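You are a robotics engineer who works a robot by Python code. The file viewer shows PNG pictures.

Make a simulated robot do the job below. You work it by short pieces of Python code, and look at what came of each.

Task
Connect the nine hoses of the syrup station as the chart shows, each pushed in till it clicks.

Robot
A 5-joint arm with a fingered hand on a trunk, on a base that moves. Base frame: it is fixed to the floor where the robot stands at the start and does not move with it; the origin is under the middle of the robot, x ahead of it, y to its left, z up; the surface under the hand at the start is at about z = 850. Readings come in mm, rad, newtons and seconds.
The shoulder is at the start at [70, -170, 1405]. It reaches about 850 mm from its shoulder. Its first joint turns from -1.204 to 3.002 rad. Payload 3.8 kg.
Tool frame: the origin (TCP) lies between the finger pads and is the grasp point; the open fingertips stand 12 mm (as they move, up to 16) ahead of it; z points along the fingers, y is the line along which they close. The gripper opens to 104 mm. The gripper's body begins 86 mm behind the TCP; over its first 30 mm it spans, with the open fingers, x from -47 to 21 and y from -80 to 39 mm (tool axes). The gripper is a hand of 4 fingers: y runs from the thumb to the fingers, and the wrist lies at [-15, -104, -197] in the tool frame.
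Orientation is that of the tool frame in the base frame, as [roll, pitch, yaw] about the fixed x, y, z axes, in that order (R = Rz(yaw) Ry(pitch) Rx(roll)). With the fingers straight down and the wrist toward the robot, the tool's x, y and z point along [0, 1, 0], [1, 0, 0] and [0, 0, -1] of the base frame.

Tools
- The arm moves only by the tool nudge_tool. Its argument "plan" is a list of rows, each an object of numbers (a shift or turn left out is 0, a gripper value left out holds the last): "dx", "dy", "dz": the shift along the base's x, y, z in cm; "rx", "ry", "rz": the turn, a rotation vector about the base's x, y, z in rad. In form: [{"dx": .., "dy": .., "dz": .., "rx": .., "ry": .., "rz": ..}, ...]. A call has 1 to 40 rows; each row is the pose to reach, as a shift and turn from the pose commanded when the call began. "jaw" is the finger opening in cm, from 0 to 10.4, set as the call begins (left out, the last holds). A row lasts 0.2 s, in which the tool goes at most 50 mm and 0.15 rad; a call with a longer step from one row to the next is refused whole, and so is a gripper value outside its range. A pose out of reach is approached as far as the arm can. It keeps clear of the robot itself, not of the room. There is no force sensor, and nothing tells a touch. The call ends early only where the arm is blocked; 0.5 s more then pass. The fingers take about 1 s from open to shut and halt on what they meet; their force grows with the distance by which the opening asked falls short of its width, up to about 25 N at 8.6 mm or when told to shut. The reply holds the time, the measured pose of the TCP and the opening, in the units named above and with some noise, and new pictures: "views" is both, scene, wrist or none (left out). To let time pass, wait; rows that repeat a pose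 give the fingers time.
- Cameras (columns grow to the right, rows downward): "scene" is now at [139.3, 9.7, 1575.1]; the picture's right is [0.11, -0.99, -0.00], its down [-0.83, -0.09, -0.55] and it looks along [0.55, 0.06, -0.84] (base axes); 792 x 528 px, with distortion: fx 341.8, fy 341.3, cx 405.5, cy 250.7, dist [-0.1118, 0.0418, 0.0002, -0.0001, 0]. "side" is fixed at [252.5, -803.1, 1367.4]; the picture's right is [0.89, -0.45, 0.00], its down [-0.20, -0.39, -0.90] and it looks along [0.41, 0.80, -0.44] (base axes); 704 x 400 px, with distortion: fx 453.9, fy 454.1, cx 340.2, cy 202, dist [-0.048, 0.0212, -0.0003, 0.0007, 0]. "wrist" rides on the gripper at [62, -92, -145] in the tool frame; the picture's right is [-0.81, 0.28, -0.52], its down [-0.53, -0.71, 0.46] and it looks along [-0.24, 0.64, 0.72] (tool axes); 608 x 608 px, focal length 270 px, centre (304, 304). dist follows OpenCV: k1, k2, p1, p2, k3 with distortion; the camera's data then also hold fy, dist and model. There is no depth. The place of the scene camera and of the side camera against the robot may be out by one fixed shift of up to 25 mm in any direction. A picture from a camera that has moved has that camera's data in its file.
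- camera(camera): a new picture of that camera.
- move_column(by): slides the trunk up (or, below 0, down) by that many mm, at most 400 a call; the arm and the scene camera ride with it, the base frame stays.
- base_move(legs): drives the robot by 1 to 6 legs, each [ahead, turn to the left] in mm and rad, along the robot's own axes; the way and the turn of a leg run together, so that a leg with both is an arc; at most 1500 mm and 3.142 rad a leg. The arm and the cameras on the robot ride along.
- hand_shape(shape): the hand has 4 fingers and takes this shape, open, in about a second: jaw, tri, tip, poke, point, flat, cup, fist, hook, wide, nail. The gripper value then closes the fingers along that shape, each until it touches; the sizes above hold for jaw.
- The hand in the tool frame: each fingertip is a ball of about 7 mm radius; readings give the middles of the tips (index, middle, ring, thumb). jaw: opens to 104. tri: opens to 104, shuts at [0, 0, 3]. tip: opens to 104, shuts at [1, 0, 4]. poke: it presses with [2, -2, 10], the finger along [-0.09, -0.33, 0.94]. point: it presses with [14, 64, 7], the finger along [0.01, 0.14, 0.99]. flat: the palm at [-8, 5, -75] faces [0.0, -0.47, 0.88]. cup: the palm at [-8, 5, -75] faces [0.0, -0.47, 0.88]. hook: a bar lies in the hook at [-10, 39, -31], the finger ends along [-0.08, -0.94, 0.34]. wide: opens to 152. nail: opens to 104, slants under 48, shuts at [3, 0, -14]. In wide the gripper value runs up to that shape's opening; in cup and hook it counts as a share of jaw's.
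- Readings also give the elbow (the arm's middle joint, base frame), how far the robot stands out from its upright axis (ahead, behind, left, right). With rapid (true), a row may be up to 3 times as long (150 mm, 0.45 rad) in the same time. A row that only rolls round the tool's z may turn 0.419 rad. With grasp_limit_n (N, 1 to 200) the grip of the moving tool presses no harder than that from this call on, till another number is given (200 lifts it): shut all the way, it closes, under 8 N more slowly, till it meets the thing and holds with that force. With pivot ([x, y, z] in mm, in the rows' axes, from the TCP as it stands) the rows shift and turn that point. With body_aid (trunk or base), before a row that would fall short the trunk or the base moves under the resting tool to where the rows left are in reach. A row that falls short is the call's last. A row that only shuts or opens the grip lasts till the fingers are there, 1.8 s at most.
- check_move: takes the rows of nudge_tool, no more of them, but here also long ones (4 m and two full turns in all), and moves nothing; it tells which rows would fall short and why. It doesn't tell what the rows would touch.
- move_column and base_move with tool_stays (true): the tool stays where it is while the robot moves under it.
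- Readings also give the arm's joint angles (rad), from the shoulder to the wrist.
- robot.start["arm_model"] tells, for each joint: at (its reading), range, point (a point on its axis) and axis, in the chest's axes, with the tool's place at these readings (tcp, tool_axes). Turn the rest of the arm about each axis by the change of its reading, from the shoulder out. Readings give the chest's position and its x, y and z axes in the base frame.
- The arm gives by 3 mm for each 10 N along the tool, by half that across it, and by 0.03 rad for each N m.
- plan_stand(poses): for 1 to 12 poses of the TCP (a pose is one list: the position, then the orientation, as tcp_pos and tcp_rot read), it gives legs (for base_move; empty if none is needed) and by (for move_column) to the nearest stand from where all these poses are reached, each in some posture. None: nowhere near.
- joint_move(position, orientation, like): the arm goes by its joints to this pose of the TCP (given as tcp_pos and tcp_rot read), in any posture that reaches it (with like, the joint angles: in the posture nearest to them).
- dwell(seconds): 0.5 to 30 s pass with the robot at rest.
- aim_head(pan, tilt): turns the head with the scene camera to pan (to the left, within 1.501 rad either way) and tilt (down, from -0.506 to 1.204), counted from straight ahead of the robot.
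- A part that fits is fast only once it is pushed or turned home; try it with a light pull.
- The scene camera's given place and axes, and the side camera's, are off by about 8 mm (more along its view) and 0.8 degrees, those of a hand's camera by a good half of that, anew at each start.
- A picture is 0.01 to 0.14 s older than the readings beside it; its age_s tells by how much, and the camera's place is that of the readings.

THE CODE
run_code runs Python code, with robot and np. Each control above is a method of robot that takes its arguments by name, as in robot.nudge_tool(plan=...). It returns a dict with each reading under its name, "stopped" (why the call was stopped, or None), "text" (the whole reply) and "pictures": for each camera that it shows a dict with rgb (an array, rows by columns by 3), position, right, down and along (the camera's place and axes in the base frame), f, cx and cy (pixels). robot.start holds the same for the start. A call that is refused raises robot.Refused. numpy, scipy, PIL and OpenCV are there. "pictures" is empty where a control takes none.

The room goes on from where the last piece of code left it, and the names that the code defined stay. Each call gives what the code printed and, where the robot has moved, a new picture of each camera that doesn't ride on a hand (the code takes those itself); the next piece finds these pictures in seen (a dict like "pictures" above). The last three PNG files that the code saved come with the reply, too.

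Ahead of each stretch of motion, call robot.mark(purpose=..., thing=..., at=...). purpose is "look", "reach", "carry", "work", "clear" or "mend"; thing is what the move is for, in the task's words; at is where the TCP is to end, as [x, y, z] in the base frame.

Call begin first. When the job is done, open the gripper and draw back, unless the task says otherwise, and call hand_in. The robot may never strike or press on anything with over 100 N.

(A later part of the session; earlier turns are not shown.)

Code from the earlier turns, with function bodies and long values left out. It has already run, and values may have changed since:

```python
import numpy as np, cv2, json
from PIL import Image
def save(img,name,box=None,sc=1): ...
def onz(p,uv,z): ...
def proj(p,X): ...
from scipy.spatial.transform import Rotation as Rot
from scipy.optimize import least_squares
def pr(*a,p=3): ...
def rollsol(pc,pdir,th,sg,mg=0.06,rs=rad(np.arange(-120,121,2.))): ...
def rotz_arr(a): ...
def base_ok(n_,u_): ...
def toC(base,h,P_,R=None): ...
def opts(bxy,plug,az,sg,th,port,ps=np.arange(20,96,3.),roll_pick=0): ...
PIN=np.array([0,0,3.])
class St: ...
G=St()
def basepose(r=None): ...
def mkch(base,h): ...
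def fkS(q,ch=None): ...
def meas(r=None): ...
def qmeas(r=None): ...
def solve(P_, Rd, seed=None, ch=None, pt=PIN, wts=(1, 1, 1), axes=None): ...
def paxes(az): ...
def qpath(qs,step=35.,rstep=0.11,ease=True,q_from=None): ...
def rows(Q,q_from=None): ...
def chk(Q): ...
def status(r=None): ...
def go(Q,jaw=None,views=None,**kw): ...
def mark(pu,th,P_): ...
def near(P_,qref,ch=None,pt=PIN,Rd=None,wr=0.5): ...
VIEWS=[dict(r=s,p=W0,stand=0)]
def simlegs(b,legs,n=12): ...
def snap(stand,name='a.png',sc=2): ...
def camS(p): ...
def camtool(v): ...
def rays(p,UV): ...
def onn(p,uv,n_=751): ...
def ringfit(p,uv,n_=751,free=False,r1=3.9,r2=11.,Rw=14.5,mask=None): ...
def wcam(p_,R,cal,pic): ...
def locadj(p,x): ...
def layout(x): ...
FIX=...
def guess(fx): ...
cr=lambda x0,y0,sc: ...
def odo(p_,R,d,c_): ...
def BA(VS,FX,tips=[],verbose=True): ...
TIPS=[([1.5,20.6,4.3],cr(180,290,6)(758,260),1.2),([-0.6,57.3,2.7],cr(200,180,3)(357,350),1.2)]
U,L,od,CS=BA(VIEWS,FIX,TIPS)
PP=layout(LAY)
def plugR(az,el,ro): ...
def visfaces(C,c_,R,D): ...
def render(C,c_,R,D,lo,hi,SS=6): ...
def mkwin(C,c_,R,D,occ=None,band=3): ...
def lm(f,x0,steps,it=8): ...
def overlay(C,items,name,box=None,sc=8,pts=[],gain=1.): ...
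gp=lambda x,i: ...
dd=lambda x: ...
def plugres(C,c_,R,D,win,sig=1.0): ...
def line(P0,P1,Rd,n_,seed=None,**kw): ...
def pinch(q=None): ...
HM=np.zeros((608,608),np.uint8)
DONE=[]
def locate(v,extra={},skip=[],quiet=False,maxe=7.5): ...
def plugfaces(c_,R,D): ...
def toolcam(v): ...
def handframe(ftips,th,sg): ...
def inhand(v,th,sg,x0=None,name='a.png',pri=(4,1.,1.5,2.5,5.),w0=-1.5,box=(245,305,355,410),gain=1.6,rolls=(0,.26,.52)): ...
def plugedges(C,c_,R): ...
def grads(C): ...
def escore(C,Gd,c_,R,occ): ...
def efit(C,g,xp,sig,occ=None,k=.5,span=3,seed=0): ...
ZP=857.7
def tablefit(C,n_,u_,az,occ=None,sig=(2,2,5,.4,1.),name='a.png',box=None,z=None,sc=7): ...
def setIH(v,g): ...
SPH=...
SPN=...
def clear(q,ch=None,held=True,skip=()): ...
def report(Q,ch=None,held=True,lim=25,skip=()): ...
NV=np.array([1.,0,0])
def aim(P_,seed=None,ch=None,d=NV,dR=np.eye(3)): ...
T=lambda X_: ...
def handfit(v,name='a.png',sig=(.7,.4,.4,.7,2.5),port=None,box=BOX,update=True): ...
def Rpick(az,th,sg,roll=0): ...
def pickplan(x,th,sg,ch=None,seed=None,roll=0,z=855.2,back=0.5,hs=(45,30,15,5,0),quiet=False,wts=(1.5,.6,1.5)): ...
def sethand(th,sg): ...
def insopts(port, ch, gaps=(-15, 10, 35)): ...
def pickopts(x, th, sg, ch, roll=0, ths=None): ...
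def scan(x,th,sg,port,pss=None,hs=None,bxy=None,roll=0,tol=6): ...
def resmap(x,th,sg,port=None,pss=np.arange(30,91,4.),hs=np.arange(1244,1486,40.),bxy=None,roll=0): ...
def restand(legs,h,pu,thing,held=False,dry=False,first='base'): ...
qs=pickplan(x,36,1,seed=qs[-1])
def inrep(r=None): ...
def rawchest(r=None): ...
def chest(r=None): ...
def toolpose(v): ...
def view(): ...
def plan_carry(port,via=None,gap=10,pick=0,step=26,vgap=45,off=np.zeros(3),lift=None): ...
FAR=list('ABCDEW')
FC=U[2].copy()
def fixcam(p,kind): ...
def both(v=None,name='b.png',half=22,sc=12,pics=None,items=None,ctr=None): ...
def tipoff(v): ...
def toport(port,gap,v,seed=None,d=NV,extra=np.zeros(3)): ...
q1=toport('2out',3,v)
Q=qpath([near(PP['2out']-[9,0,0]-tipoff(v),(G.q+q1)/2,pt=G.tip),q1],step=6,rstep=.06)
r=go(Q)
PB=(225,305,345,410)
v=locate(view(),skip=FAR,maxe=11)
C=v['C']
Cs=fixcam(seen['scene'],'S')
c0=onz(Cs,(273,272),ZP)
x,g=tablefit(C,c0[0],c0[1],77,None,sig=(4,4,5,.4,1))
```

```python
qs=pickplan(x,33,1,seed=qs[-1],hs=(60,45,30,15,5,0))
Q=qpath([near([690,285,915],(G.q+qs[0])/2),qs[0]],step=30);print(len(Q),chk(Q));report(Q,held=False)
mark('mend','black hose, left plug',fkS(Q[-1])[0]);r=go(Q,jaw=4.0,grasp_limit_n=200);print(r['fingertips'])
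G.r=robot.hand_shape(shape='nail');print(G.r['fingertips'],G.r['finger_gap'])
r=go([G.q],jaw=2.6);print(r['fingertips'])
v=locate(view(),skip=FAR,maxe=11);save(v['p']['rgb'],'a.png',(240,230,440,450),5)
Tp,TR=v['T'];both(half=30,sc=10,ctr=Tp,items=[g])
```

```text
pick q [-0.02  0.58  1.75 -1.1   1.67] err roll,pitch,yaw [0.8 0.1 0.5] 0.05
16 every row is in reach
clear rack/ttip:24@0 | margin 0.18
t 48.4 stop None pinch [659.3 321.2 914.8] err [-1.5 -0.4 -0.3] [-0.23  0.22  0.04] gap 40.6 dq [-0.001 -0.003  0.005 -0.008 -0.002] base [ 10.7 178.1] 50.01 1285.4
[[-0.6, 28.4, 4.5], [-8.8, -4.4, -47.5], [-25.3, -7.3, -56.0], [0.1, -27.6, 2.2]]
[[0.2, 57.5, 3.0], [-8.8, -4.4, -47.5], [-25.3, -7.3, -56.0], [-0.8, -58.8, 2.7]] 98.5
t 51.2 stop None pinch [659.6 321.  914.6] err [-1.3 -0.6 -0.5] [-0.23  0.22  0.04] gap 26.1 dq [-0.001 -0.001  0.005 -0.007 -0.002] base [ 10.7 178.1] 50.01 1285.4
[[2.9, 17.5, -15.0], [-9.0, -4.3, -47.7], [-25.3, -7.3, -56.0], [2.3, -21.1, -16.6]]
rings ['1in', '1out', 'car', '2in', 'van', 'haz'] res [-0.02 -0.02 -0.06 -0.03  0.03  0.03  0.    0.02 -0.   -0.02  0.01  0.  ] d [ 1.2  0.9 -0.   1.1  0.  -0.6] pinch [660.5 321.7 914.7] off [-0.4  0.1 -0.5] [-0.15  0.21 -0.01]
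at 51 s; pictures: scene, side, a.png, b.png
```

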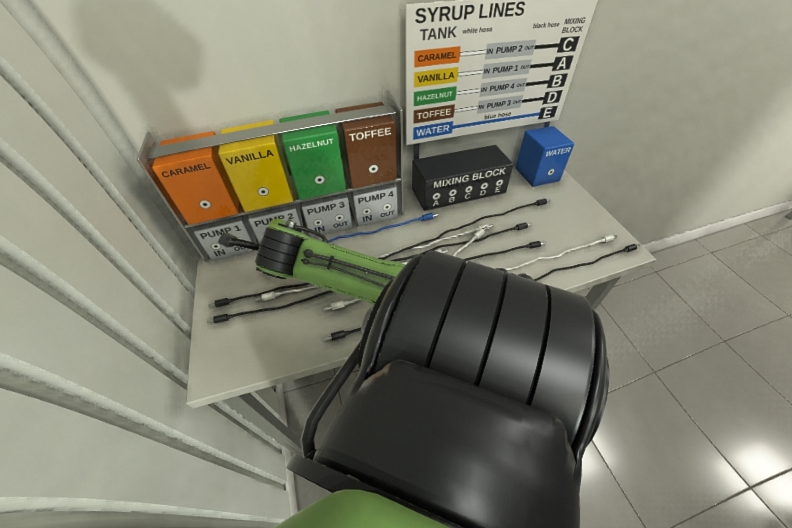

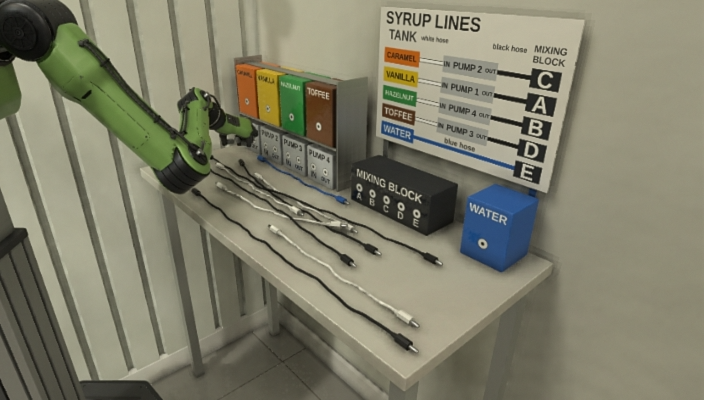

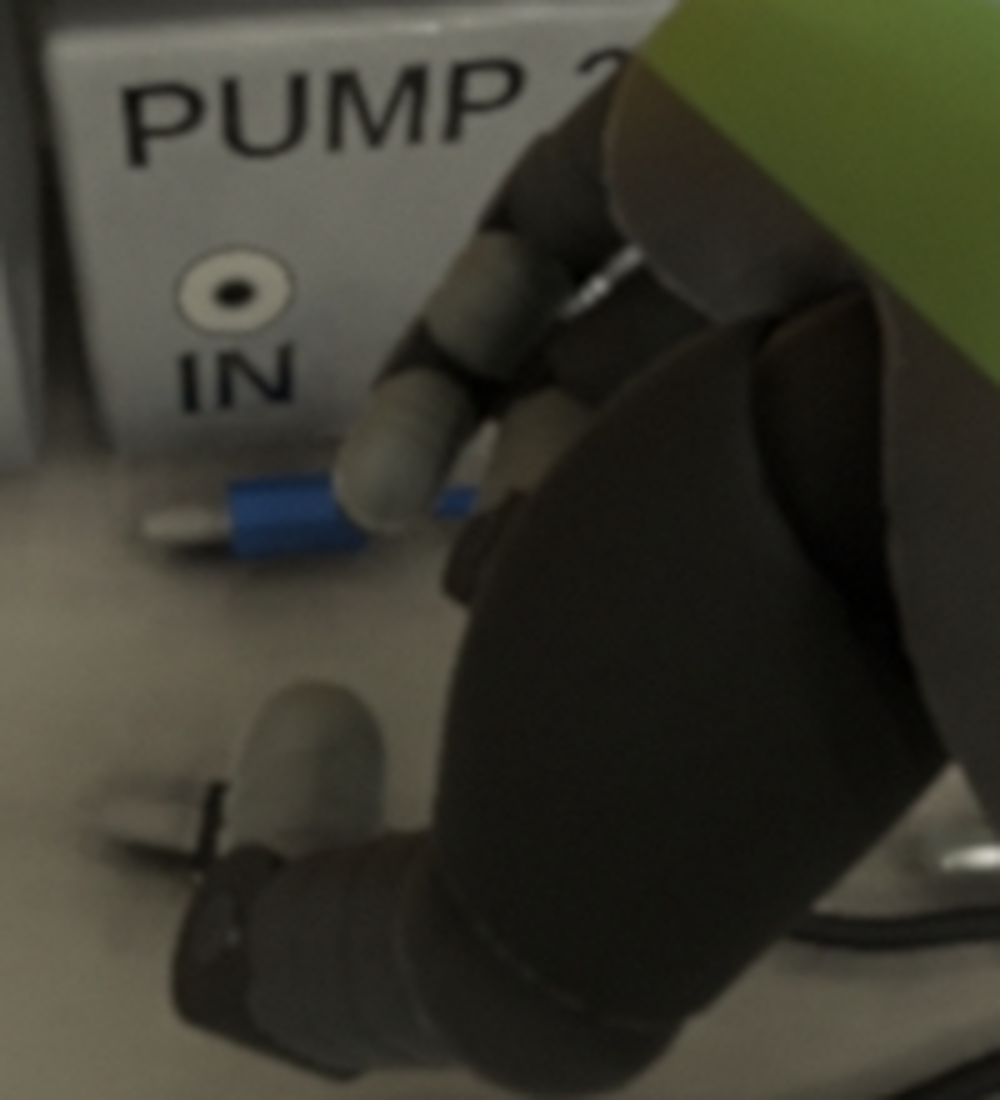

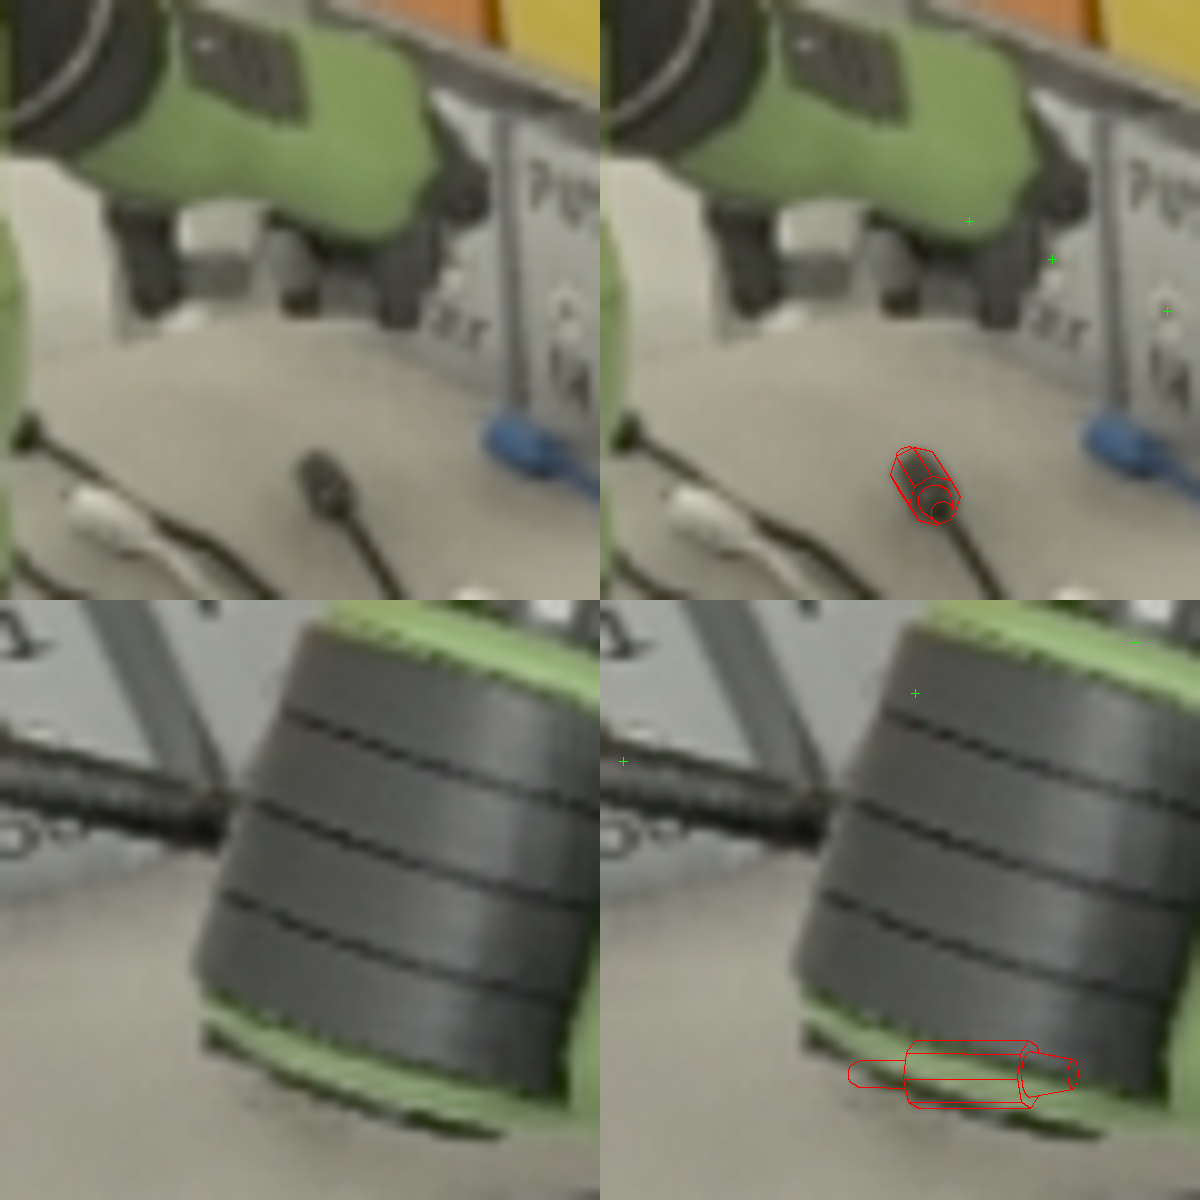

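```python
t5=cr(240,230,5)
TIPS+= [([2.9,17.5,-15.0],t5(390,478),1.5),([2.3,-21.1,-16.6],t5(312,755),1.5)]
use=[v_ for v_ in VIEWS if len(v_['obs'])>=4 or v_ in VIEWS[:2]] if False else [v_ for i,v_ in enumerate(VIEWS) if i<4 or len(v_['obs'])>=4]
for v_ in use[4:]:
    for k in list(v_['obs']):
        C_=v_['C'];d=PP[k]-C_['position']
        if d[0]/np.linalg.norm(d)<.25: del v_['obs'][k]
use=[v_ for v_ in use if v_['obs']]
U2,L2,od2,CS2=BA(use,FIX,TIPS)
```

```text
W {'A': (-0.0, 0.0), 'B': (-0.0, -0.0), 'C': (0.0, -0.0), 'D': (0.0, -0.0), 'E': (0.0, -0.0), 'W': (0.0, 0.0), 'K4R': (0.6, 0.3), 'K1R': (-0.3, 0.3), 'K2R': (0.3, 0.3), 'K3R': (0.4, -0.2), 'W4R': (-1.2, -0.1), 'W1R': (0.3, 0.4)} [ 0.1 -0.4  0.  -0.6 -0.2 -0.8]
W {'W': (0.0, -0.0), 'K1R': (-1.2, 0.5), 'W4R': (0.5, 0.3), 'K4R': (-0.4, -0.5)} [-0.   0.2  0.2  0.4 -0.4  0.8]
W {'van': (0.0, -0.0), 'car': (-0.0, 0.1), '1in': (0.1, -0.0), 'K2L': (-0.8, -0.0), 'K3L': (-0.8, -0.5), 'W1L': (-0.2, -0.4)} [-0.2  0.3 -0.6  0.3  0.2 -0.2]
W {'van': (-0.0, -0.0), 'car': (-0.0, 0.0), '1in': (0.0, 0.0), '1out': (0.0, -0.0), 'K2L': (0.5, 0.0), 'K3L': (0.4, 0.2), 'W2L': (-0.3, 0.1), 'W1L': (-0.1, 0.5)} [ 0.1 -0.2  0.  -2.1 -0.4 -0.1]
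W {'2out': (0.0, -0.0), 'van': (-0.0, 0.0)} [ 0.   0.   0.1 -0.1  0.1 -0. ]
W {'2in': (0.0, 0.0), '2out': (-0.0, -0.0), 'van': (-0.0, -0.0)} [ 0.   0.   0.1 -0.2  0.2  0.3]
W {'2in': (-0.0, 0.0), '2out': (0.0, -0.0), '3in': (0.0, 0.0), '3out': (0.0, -0.0), 'haz': (-0.0, 0.0), '4in': (-0.1, 0.0), '4out': (-0.0, 0.0), 'tof': (0.0, -0.0)} [-0.1  0.1 -0.   0.1  0.   0.5]
W {'1in': (-0.0, -0.0), '1out': (-0.0, -0.0), '2in': (0.0, 0.0), '3in': (-0.0, 0.0), '3out': (0.0, 0.0)} [-0.1  0.3  0.7  0.4 -0.4 -0.1]
W {'1in': (-0.0, -0.0), '1out': (-0.0, 0.0), '2in': (0.0, 0.0), '3in': (-0.0, -0.0), '3out': (0.0, 0.0)} [-0.9  0.5  0.4  0.5 -0.4  0.2]
W {'1in': (0.0, 0.0), '1out': (0.0, -0.0), 'car': (0.0, 0.0), '2in': (-0.0, 0.0), 'van': (-0.0, -0.0), 'haz': (0.0, 0.0)} [-0.1 -0.7 -0.5 -0.1  0.3 -0.7]
W {'2in': (-0.0, -0.1), '2out': (0.0, 0.1), '3in': (0.0, -0.0), '3out': (-0.0, -0.0)} [ 0.4 -0.2 -0.1 -0.2  0.  -0. ]
W {'1in': (-0.0, -0.0), '1out': (-0.0, -0.0), 'car': (0.0, 0.0), '2in': (0.0, 0.0), 'van': (0.0, -0.0), 'haz': (-0.0, 0.0)} [ 0.8 -0.1 -0.2  0.9  0.2 -0.1]
S rms 0.19 max W2R 0.6
D rms 0.29 max K1R 0.74
S rms 0.27 max van 0.57
tips [array([-1.3,  0.4]), array([2. , 0.5]), array([ 0.1, -0.7]), array([ 1. , -1.3])]
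cal [-2.8  8.2  6.2 -5.  -8.2  1.7  0.3  0.  -0.1] +- [0.5 0.4 0.7 1.3 0.7 1.6 1.3 0.3 0.4]
lay [ 748.7    0.4  412.9  119.9   26.   895.2 1015.2   -0.1 -104.8   46.   895.1    0.3 -457.   895.3    0.2    0. ] +- [1.1 1.7 1.2 0.2 0.1 0.8 0.7 0.1 0.8 0.1 0.8 0.5 0.9 0.9 0.6 0.1]
fix [  0.1   3.6  -3.9   2.6  -7.   -4.2   0.6   4.1   0.3  -1.9   4.2  -6.7  -9.9  -2.  -10.5] +- [4.  4.  3.9 2.6 1.6 1.4 3.6 4.3 4.3 2.2 2.  2.1 3.6 3.8 4.4]
zplug [859.6] +- [0.9]
odo [ 0.3 -0.4  0.1  0.3  1.  -0.5] +- [1.2 1.3 1.2 1.2 1.4 1.6]
at 51 s; pictures: none, as the robot has not moved
```

```python
CAL=U2[0].copy();LAY=U2[1].copy();PP=layout(LAY);FC=U2[2].copy();ZP=858.0
PIN[:]=(2.7,-1.5,-15.4);FTN=[[2.9,12.5,-14.6],0,0,[2.5,-15.5,-16.2]]
SPH_T=SPH.copy()
for nm,val in dict(itip=(3,13,-15,7.3),idip=(4,32,-28,9),imid=(5,39,-42,9),ipip=(7,45,-56,10),mpip=(-11,33,-29,9),mdip=(-10,10,-28,9),rpip=(-30,31,-33,9),rdip=(-28,8,-34,9),ttip=(2.5,-16,-16,7.7),tip2=(0,-38,-30,11),tmid=(0,-44,-60,14)).items(): SPH[SPN.index(nm)]=val
qs=pickplan(x,30,1,z=858.3,back=1.5,hs=(30,15,5,0))
Q=qpath(qs,step=13);print(len(Q),chk(Q));report(Q,held=False)
mark('mend','black hose, left plug',fkS(Q[-1])[0]);r=go(Q);print(r['fingertips'])
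v=locate(view(),skip=FAR,maxe=11);BOX=(245,300,365,420)
Tp,TR=v['T'];print([Tp+TR@np.array(r['fingertips'][i]) for i in (0,3)])
x,g=tablefit(v['C'],*x[:3],None,box=BOX)
both(half=25,sc=12,items=[g])
```

```text
pick q [ 0.02  0.55  1.69 -1.06  1.56] err roll,pitch,yaw [1.5 0.4 1. ] 0.1
8 every row is in reach
clear table/rpip:-1@7 table/rdip:0@7 table/itip:1@7 table/ttip:1@7 table/mdip:4@7 table/mpip:5@7 table/tip2:8@7 table/idip:11@7 table/imid:24@7 | margin 0.62
t 53.3 stop None pinch [658.8 321.5 861. ] err [-1.9  0.9  2.6] [-0.21  0.11  0.25] gap 26.4 dq [ 0.001 -0.003  0.01  -0.014 -0.008] base [ 10.7 178.1] 50.01 1285.4
[[2.3, 19.4, -14.2], [-9.0, -4.3, -47.7], [-24.9, -6.6, -55.0], [2.3, -21.1, -16.6]]
rings ['1in', '1out', '2in', '3in', '3out'] res [ 0.01 -0.01 -0.01 -0.01 -0.    0.04 -0.01 -0.02  0.01  0.01] d [ 0.1  0.6 -0.1  0.1  0.1 -0.2] pinch [658.7 321.7 860.4] off [-2.   1.1  2. ] [-0.29  0.14  0.22]
[array([678.5, 315.2, 859.5]), array([639.8, 327.1, 860.9])]
table fit [661.1 321.5  70.5 857.6   0.4   0.3] 218.7
at 54 s; pictures: scene, side, a.png, b.png
```

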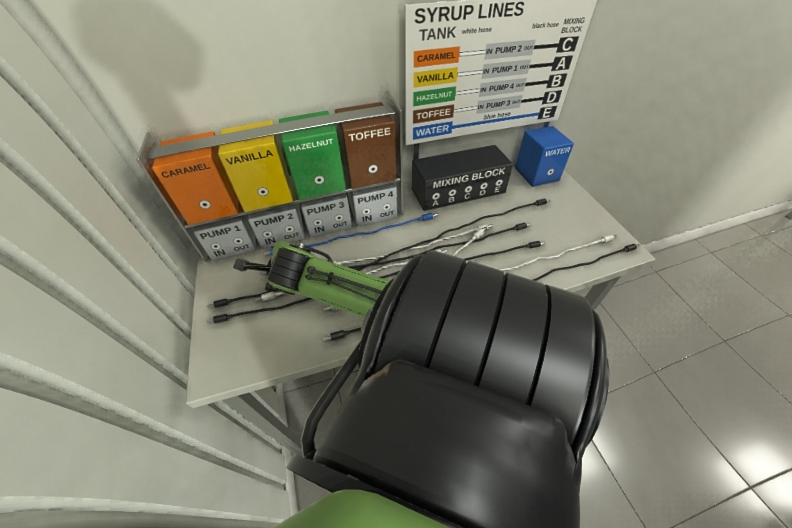

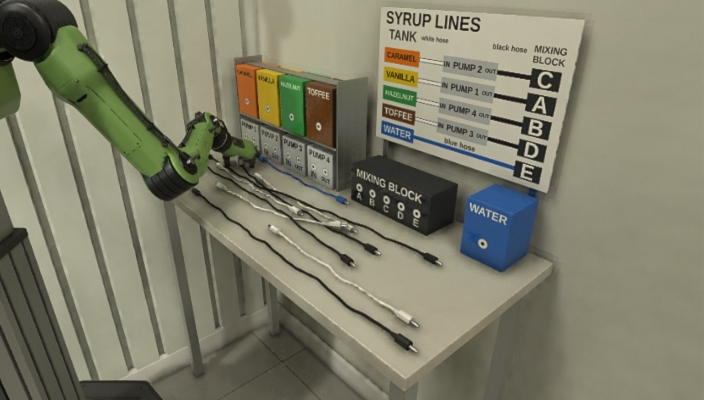

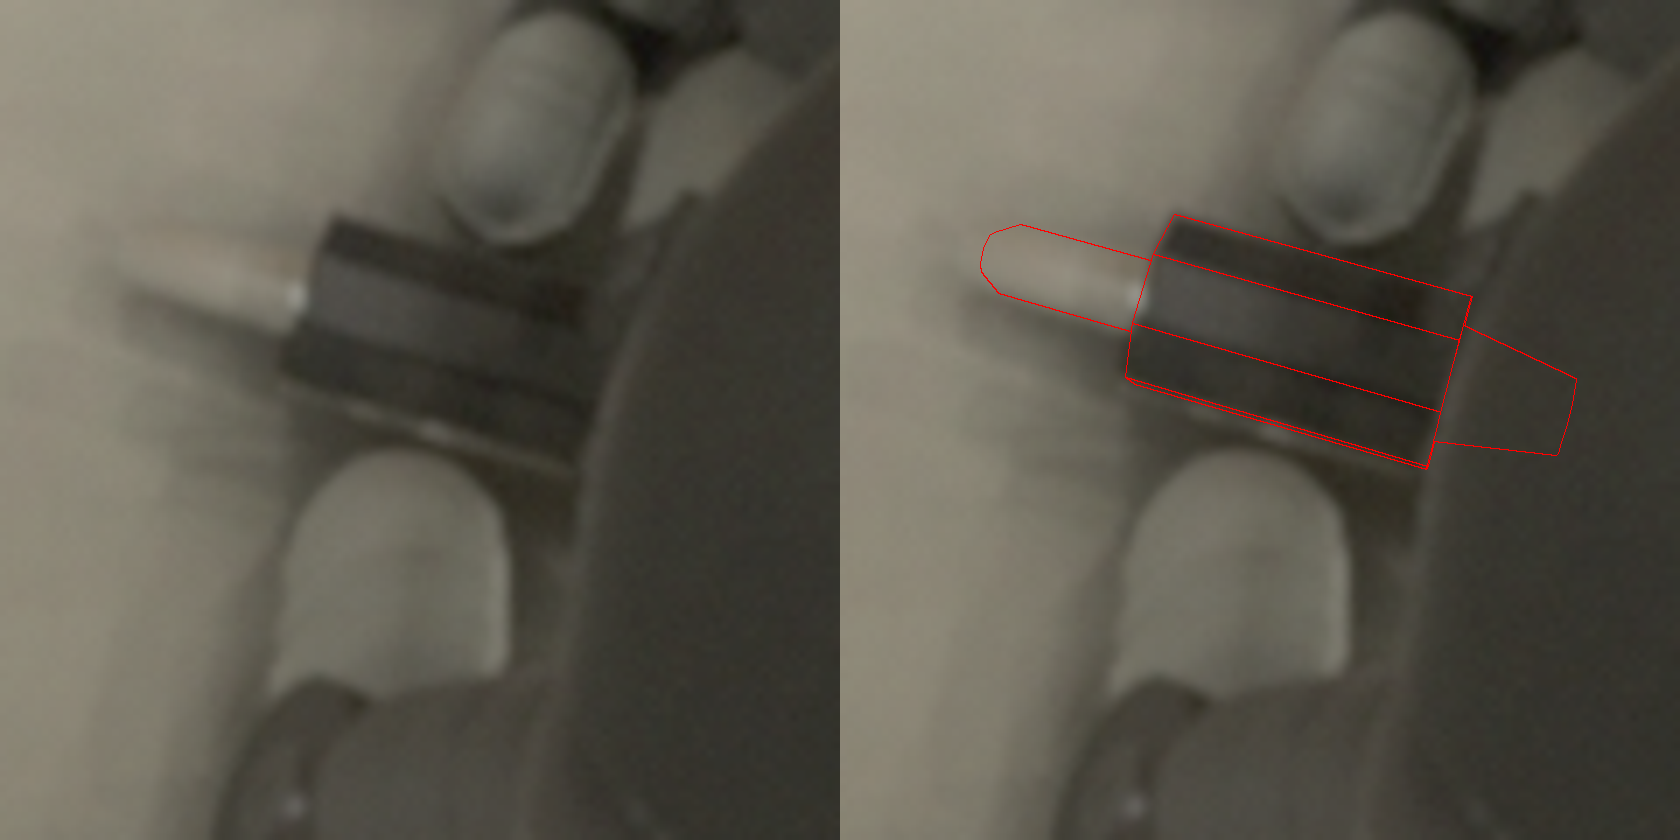

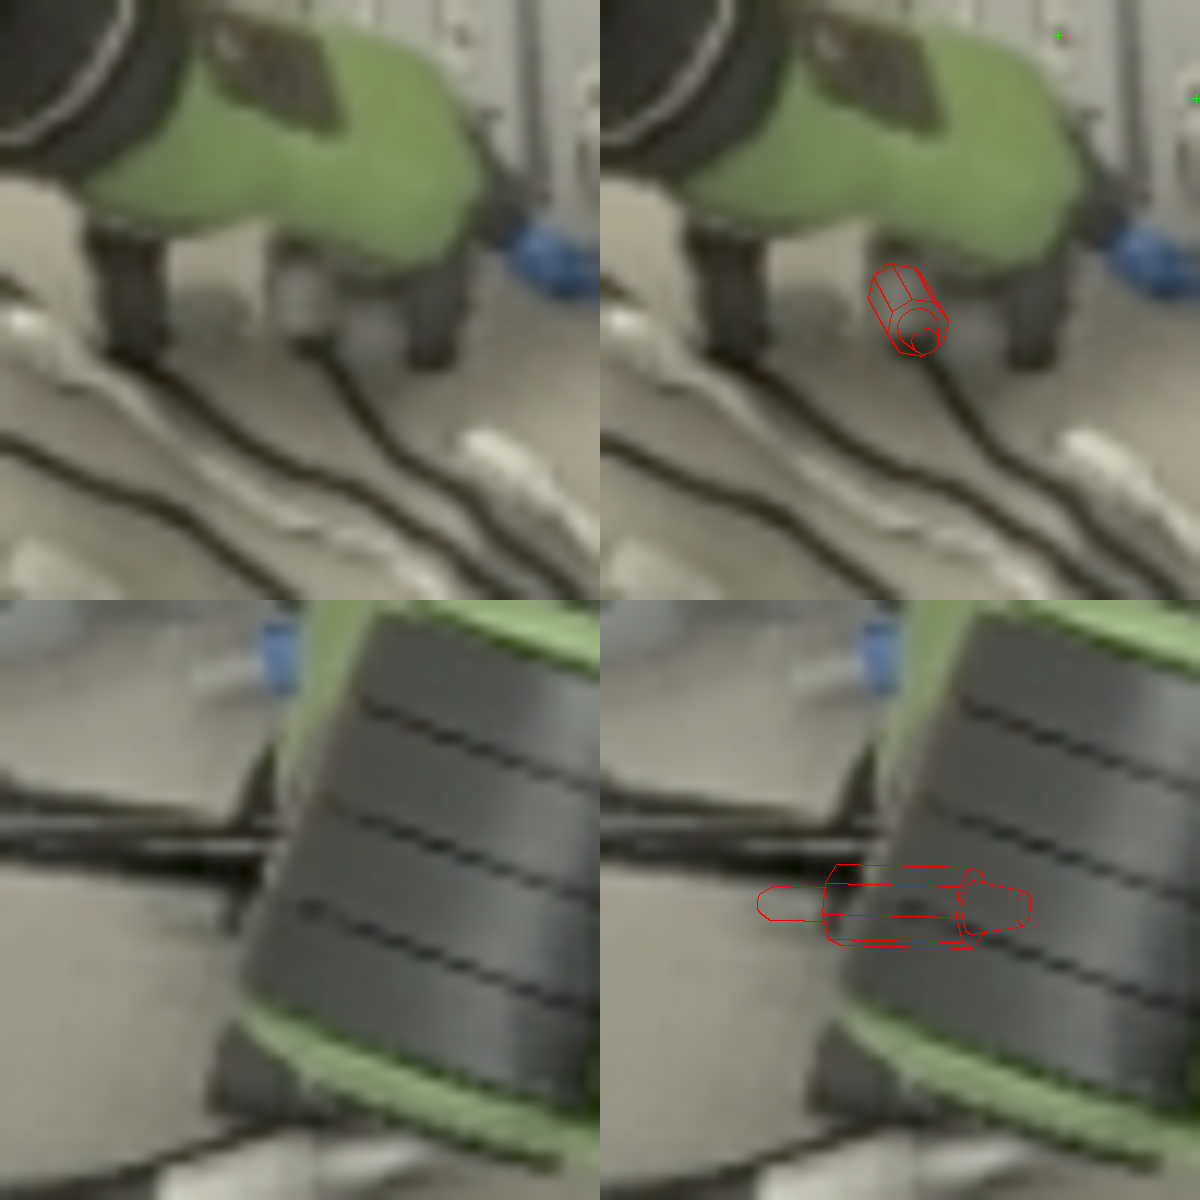

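```python
mark('mend','black hose, left plug',fkS(G.q)[0]);r=go([G.q]*3,jaw=0,grasp_limit_n=6);print(r['fingertips'])
v=locate(view(),skip=FAR,maxe=11)
Tp,TR=v['T'];print([Tp+TR@np.array(r['fingertips'][i]) for i in (0,3)])
x,g=tablefit(v['C'],*x[:3],None,box=BOX,sig=(2,2,5,1,2));setIH(v,g);inrep()
```

```text
t 55.9 stop None pinch [659.7 322.  859.1] err [-1.1  1.4  0.7] [-0.23  0.23  0.31] gap 9.4 dq [ 0.001 -0.003  0.009 -0.012 -0.007] base [ 10.7 178.1] 50.01 1285.4
[[4.4, 11.2, -13.2], [-8.1, -4.0, -56.1], [-25.2, -5.6, -62.8], [2.8, -15.0, -14.9]]
rings ['1in', '1out', '2in', '3in', '3out'] res [ 0.02 -0.01 -0.02 -0.01 -0.    0.04 -0.01 -0.03  0.01  0.01] d [ 0.2 -0.3 -0.3 -0.4  0.2 -0.9] pinch [659.8 321.5 859.1] off [-0.8  0.9  0.8] [-0.31  0.2   0.16]
[array([672.7, 319.8, 858.2]), array([647.2, 326.1, 858.5])]
table fit [661.6 322.9  73.5 856.8   1.    0.2] 248.5
plug centre vs tips (fwd,left,up) [ 0.3 -1.6 -1.6] yaw -2.6 theta 28.9 tip dist 26.3
at 56 s; pictures: scene, side, a.png
```

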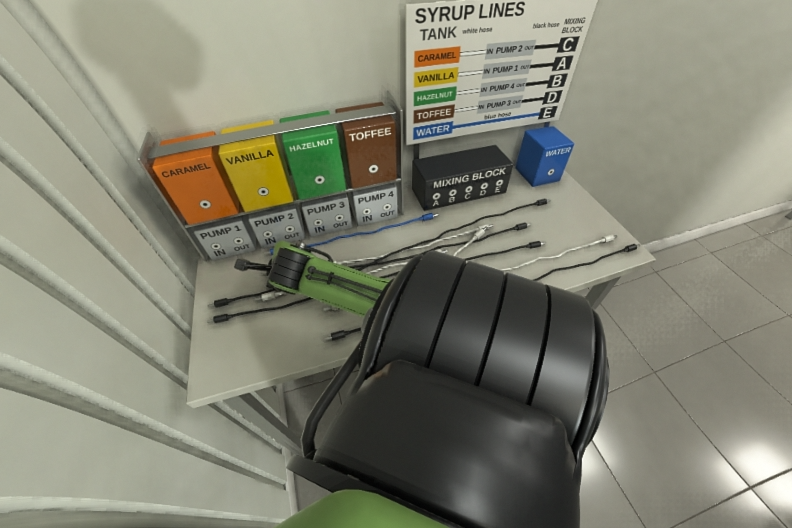

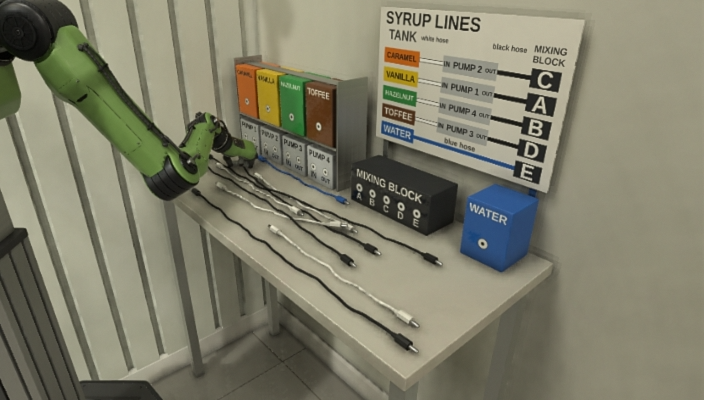

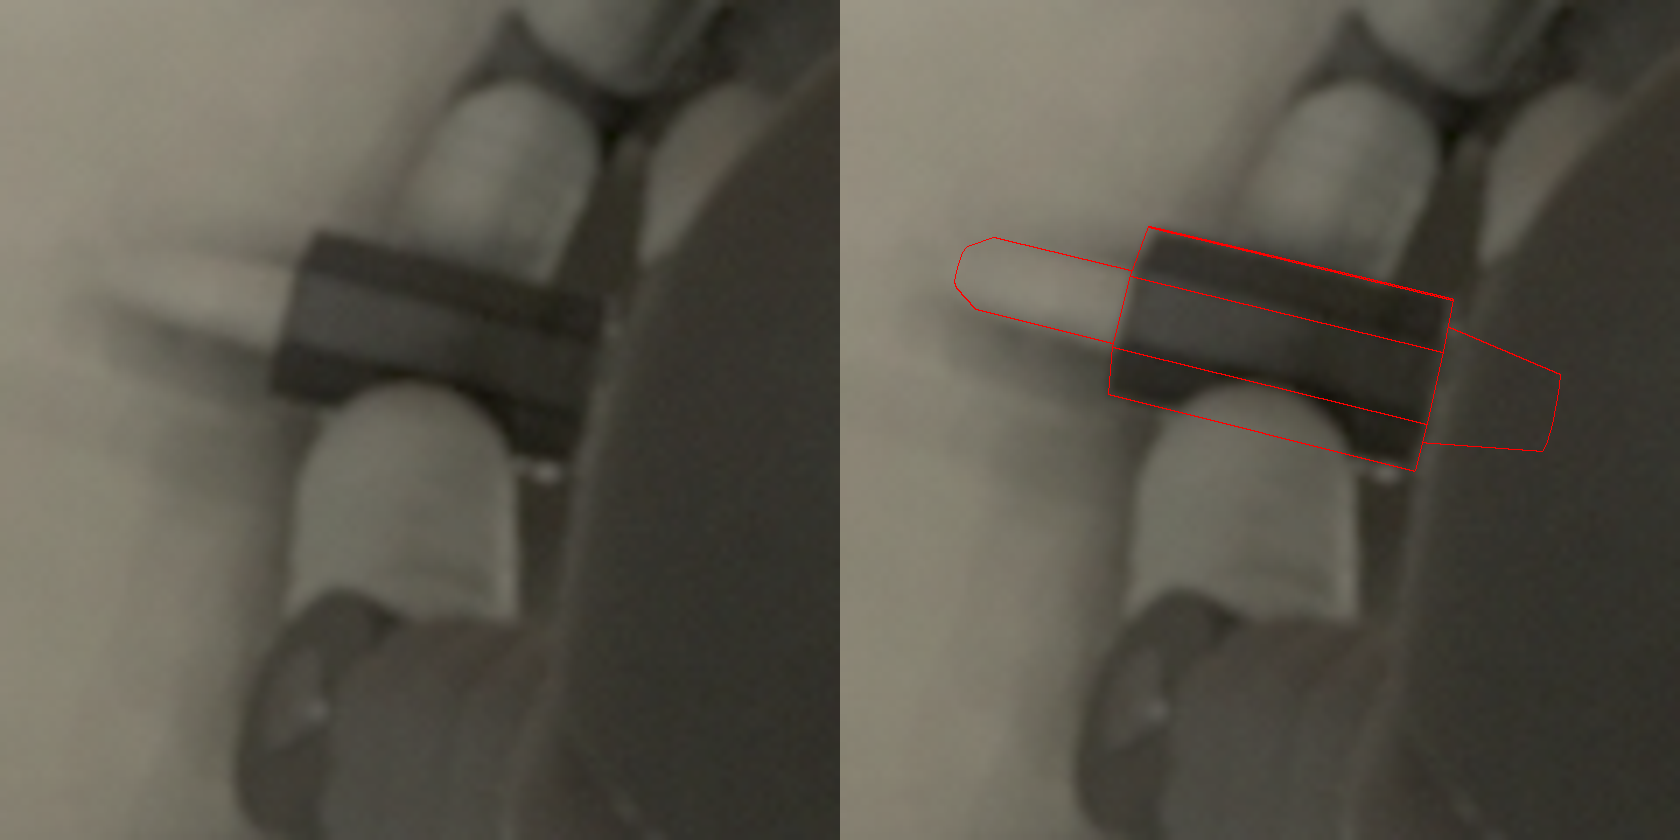

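```python
OCC=np.zeros((608,608),np.uint8)
pl=np.array([(285,615),(290,490),(325,415),(378,378),(442,378),(495,410),(520,470),(525,612),(558,615),(572,480),(602,360),(652,240),(732,130),(835,45),(1500,45),(1500,1200),(300,1200),(230,780),(255,650)])/7+[245,300]-.5
cv2.fillPoly(OCC,[np.round(pl).astype(np.int32)],1);OCC=OCC>0
HM=np.maximum(HM,OCC.astype(np.uint8));cv2.fillPoly(HM,[np.array([(275,400),(272,430),(310,447),(350,450),(370,430),(330,380)],np.int32),np.array([(310,315),(330,270),(360,240),(380,250),(340,330)],np.int32)],1);HMd=cv2.dilate(HM,np.ones((9,9),np.uint8))>0
def locate(v,extra={},skip=[],quiet=False,maxe=11,graz=.2):
    C=v['C'];obs={}
    for k,X_ in PP.items():
        d=X_-C['position']
        if k in DONE or k in skip or d@C['along']<50 or d[0]/np.linalg.norm(d)<graz or np.linalg.norm(d)>520: continue
        an=np.linspace(0,6.28,12);b_=proj(C,X_+12*np.stack([0*an,np.cos(an),np.sin(an)],1))
        if b_.min()<3 or b_.max()>604 or HMd[b_[:,1].astype(int),b_[:,0].astype(int)].any(): continue
        try: uv,xx,e=ringfit(C,proj(C,X_)[0],X_[0],r1=3.75,r2=10.4,Rw=13.5)
        except Exception as ex: continue
        if e<maxe and np.linalg.norm(xx[:2]-X_[1:])<6 and .6<abs(xx[2])<1.6: obs[k]=uv
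        elif not quiet: print('rej',k,round(e,1),xx)
    obs.update(extra);v['obs']=dict(obs);p0,R0_=toolpose(v);ks=list(obs)
    def T(d): return p0+d[:3],Rot.from_rotvec(d[3:]/1000).as_matrix()@R0_
    def f(d):
        e=(proj(wcam(*T(d),CAL,v['p']),[PP[k] for k in ks])-np.array([obs[k] for k in ks])).ravel()/.12 if ks else []
        return np.r_[e,d/([.9]*3+[2.]*3)]
    so=least_squares(f,np.zeros(6),loss='soft_l1',f_scale=2);v['T']=T(so.x);v['C']=wcam(*v['T'],CAL,v['p'])
    pf,Rf=fkS(v['q'],v['ch']);v['off']=v['T'][0]+v['T'][1]@PIN-pf-Rf@PIN;v['dR']=v['T'][1]@Rf.T
    if not quiet: pr('rings',ks,'maxres',np.abs(np.r_[0,so.fun[:-6]*.12]).max().round(2),'d',so.x.round(1),'pinch',(v['T'][0]+v['T'][1]@PIN).round(1),'off',v['off'].round(1),p=2)
    return v
x,g=tablefit(v['C'],*x[:3],OCC,box=BOX,sig=(2,2,5,.3,1),name=None);setIH(v,g);inrep()
Q=plan_carry('2out',via=[[672,298,895]],vgap=22,gap=8,lift=[near(pinch()+[0,-1,14],G.q)])
```

```text
table fit [660.9 323.1  72.2 857.7  -0.3   0.2] 212.4
plug centre vs tips (fwd,left,up) [ 0.3 -0.9 -0.6] yaw -3.9 theta 30.2 tip dist 26.3
[([23, 23, 23], [0.4, 0.5, 1.4, -1.7, 2.5])]
14 every row is in reach
clear rack/ntip:7@11 table/rpip:13@0 table/rdip:16@0 table/itip:17@0 table/plug:17@0 table/ttip:19@0 table/mpip:20@0 table/mdip:20@0 table/ntip:23@0 | margin 0.26
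clear rack/ntip:-16@0 rack/plug:5@0 rack/itip:7@0 rack/ttip:7@0 rack/idip:12@0 rack/cam:12@0 rack/tip2:13@0 rack/imid:18@0 rack/ipip:22@0 rack/mdip:23@0 table/rpip:24@0 rack/tmid:25@0 | margin 0.31
at 56 s; pictures: scene, side
```

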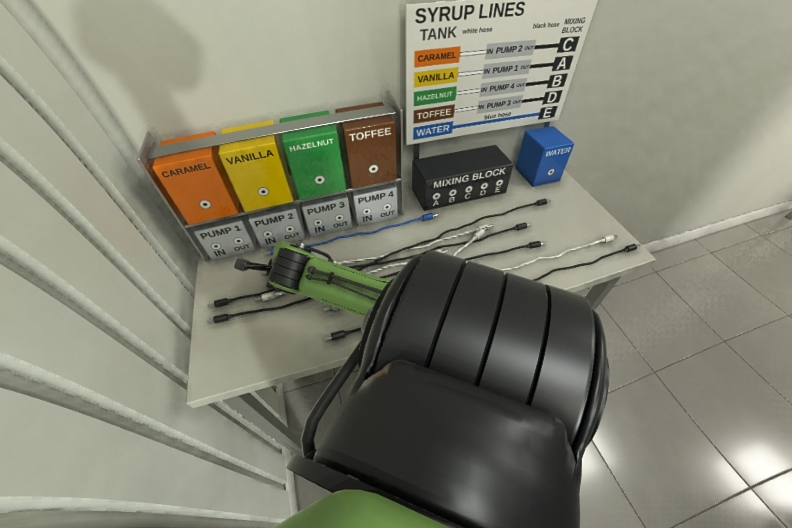

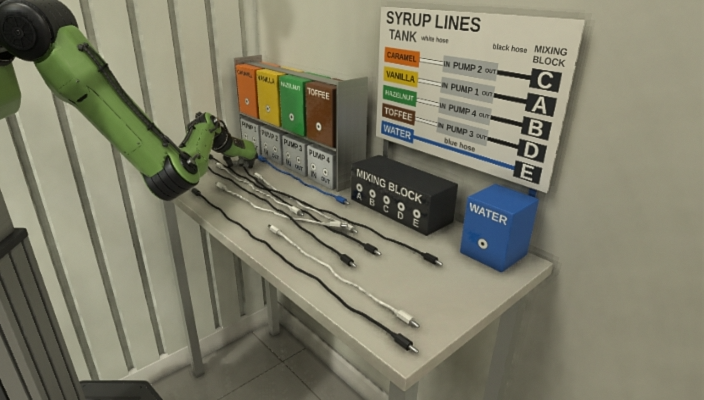

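```python
def view():
    p=G.r['pictures'].get('wrist') if G.r.get('pictures') else None
    if p is None: p=robot.camera(camera='wrist')['pictures']['wrist']
    v=dict(r=G.r,p=p,stand=G.stand,q=G.q.copy(),obs={},ch=G.ch);VIEWS.append(v)
    v['T']=toolpose(v);v['C']=wcam(*v['T'],CAL,p);return v
PB=(230,300,360,405)
mark('carry','black hose to PUMP 2 OUT',fkS(Q[-1])[0]);r=go(Q,jaw=0,grasp_limit_n=14,views='wrist');print(r['fingertips'])
v=locate(view());handfit(v,sig=(1.,.6,.6,3.5,3),port='2out',box=PB);inrep()
```

```text
t 58.9 stop None pinch [709.1 267.1 895.9] err [-1.7  0.2 -0.7] [0.13 0.09 0.14] gap 7.9 dq [-0.003 -0.001  0.009 -0.005 -0.002] base [ 10.7 178.1] 50.01 1285.4
[[4.4, 11.2, -13.2], [-7.8, -2.3, -58.8], [-25.0, -4.0, -65.6], [1.5, -13.4, -15.0]]
rej 2out 11.8 [267.2 898.6   3.7]
rej 3in 8.9 [189.6 893.3   3.8]
rej 3out 12.4 [146.7 894.6   0.7]
rings ['2in'] maxres 0.01 d [ 1.3  0.6  0.4  0.1 -0.  -0.2] pinch [709.3 267.4 896.3] off [-1.5  0.4 -0.4]
in hand change [-0.3 -0.3 -0.7  5.4  3.2  0.1] 225 tip moved [-0.5  2.4  0.9]
tip-port [-10.    2.4   1.4] axis deg [3.9 4.9]
plug centre vs tips (fwd,left,up) [ 0.6 -0.3 -1. ] yaw -1.5 theta 27.0 tip dist 24.8
at 59 s; pictures: scene, side, a.png
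```

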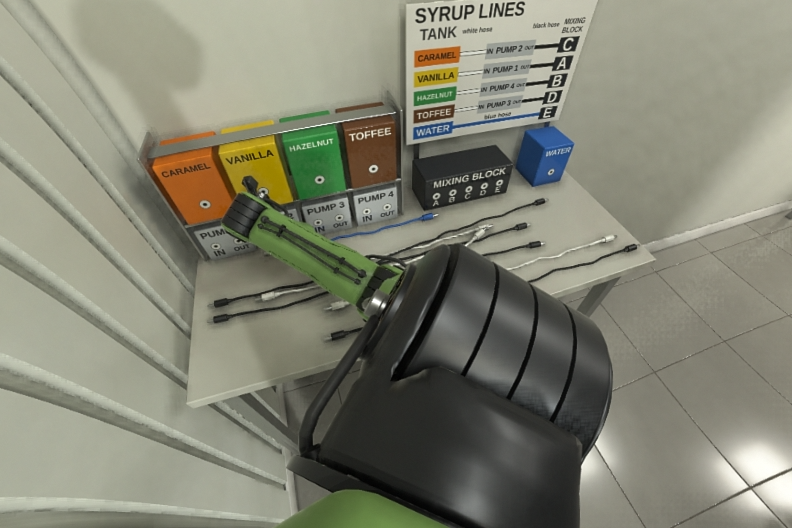

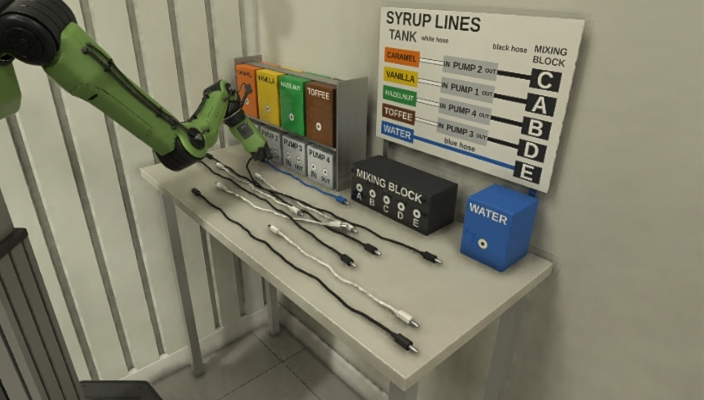

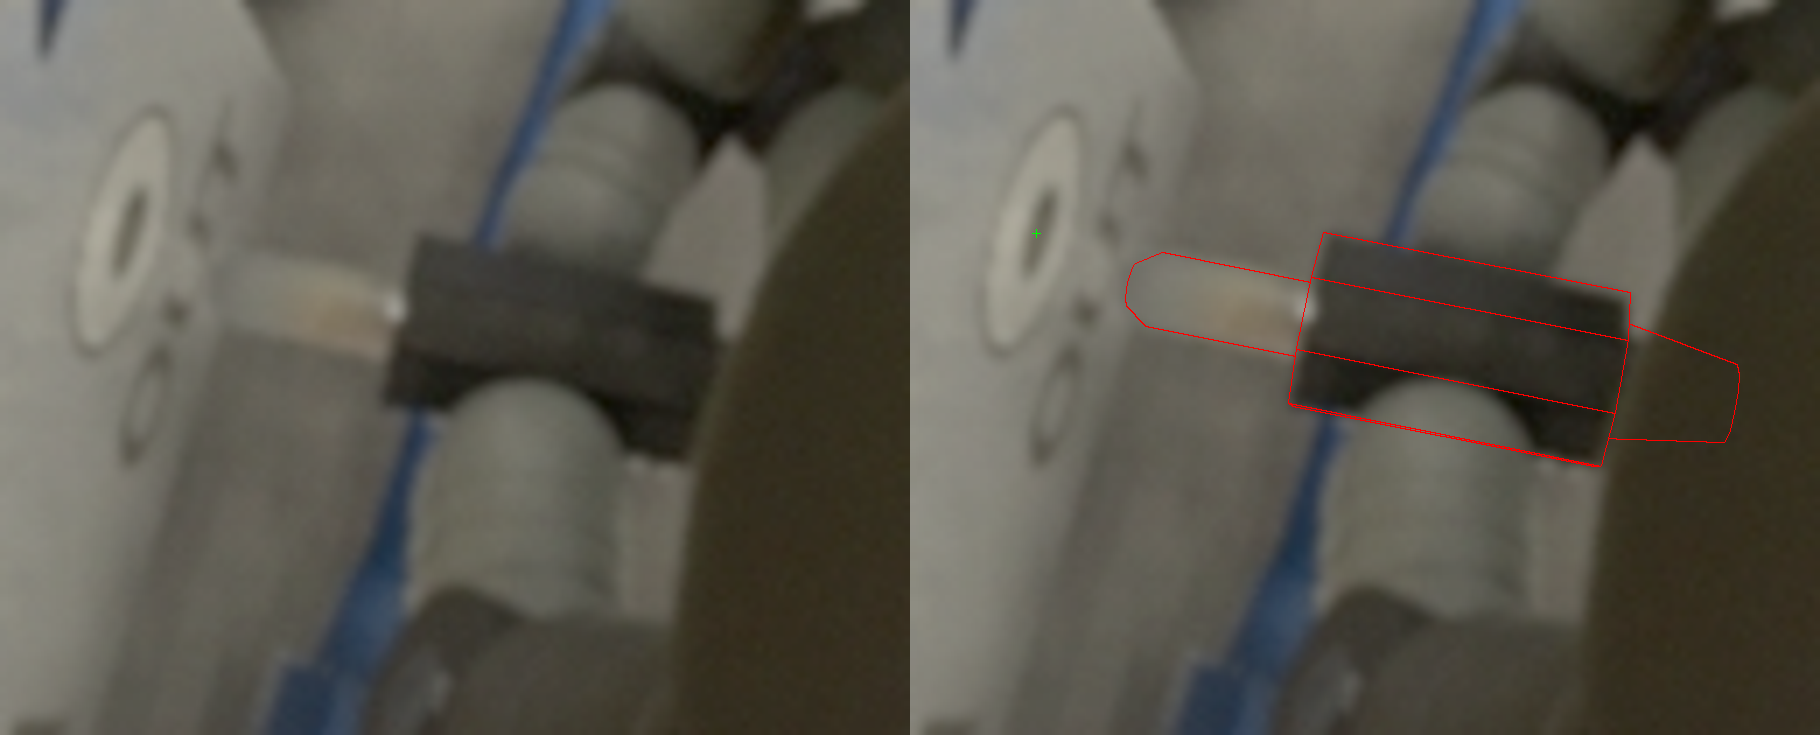

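```python
def axis_now(v): return v['T'][1]@G.ax
def entry(port,v,gaps,frac=.5,extra=np.zeros(3)):
    d=NV+(axis_now(v)-NV)*(1-frac);d/=np.linalg.norm(d);Q=[];q=G.q
    for gp_ in gaps: q=toport(port,gp_,v,q,d=d,extra=extra);Q.append(q)
    return np.array(Q)
Q=entry('2out',v,[7,4,2,0,-2,-4]);report(Q);report(entry('2out',v,[-15.3]))
mark('work','black hose into PUMP 2 OUT',fkS(Q[-1])[0]);r=go(Q,views='wrist');print(r['fingertips'])
def peek(v,port,name='a.png',box=None):
    Tp,TR=v['T'];overlay(v['C'],[(Tp+TR@G.c,TR@G.Rp)],name,box=box or PB,sc=7,gain=1.6,pts=[PP[port]])
    pr('tip-port (if unmoved in hand)',Tp+TR@G.tip-PP[port],'axis',np.degrees((TR@G.ax)[1:]),p=1)
v=locate(view(),skip=['2out']);peek(v,'2out')
```

```text
clear rack/ntip:-6@5 rack/cam:13@5 rack/plug:15@5 rack/ttip:16@5 rack/itip:17@5 rack/tip2:20@5 rack/idip:22@5 | margin 0.22
clear rack/ntip:-18@0 rack/cam:1@0 rack/plug:4@0 rack/ttip:5@0 rack/itip:6@0 rack/tip2:9@0 rack/idip:11@0 rack/imid:17@0 rack/tmid:20@0 rack/ipip:22@0 rack/mdip:22@0 rack/mpip:25@0 | margin 0.28
t 61.4 stop None pinch [722.5 266.6 897.2] err [-2.2  1.   0.6] [-0.04  0.25  0.2 ] gap 7.8 dq [-0.003 -0.002  0.008 -0.007 -0.001] base [ 10.7 178.1] 50.01 1285.4
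[[4.4, 11.2, -13.2], [-7.8, -2.3, -58.8], [-25.0, -4.0, -65.6], [1.5, -13.4, -15.0]]
rings [] maxres 0.0 d [0. 0. 0. 0. 0. 0.] pinch [722.  265.7 896.5] off [-2.7  0.1 -0.1]
tip-port (if unmoved in hand) [ 2.8 -0.3  0.3] axis [2.  2.4]
at 62 s; pictures: scene, side, a.png
```

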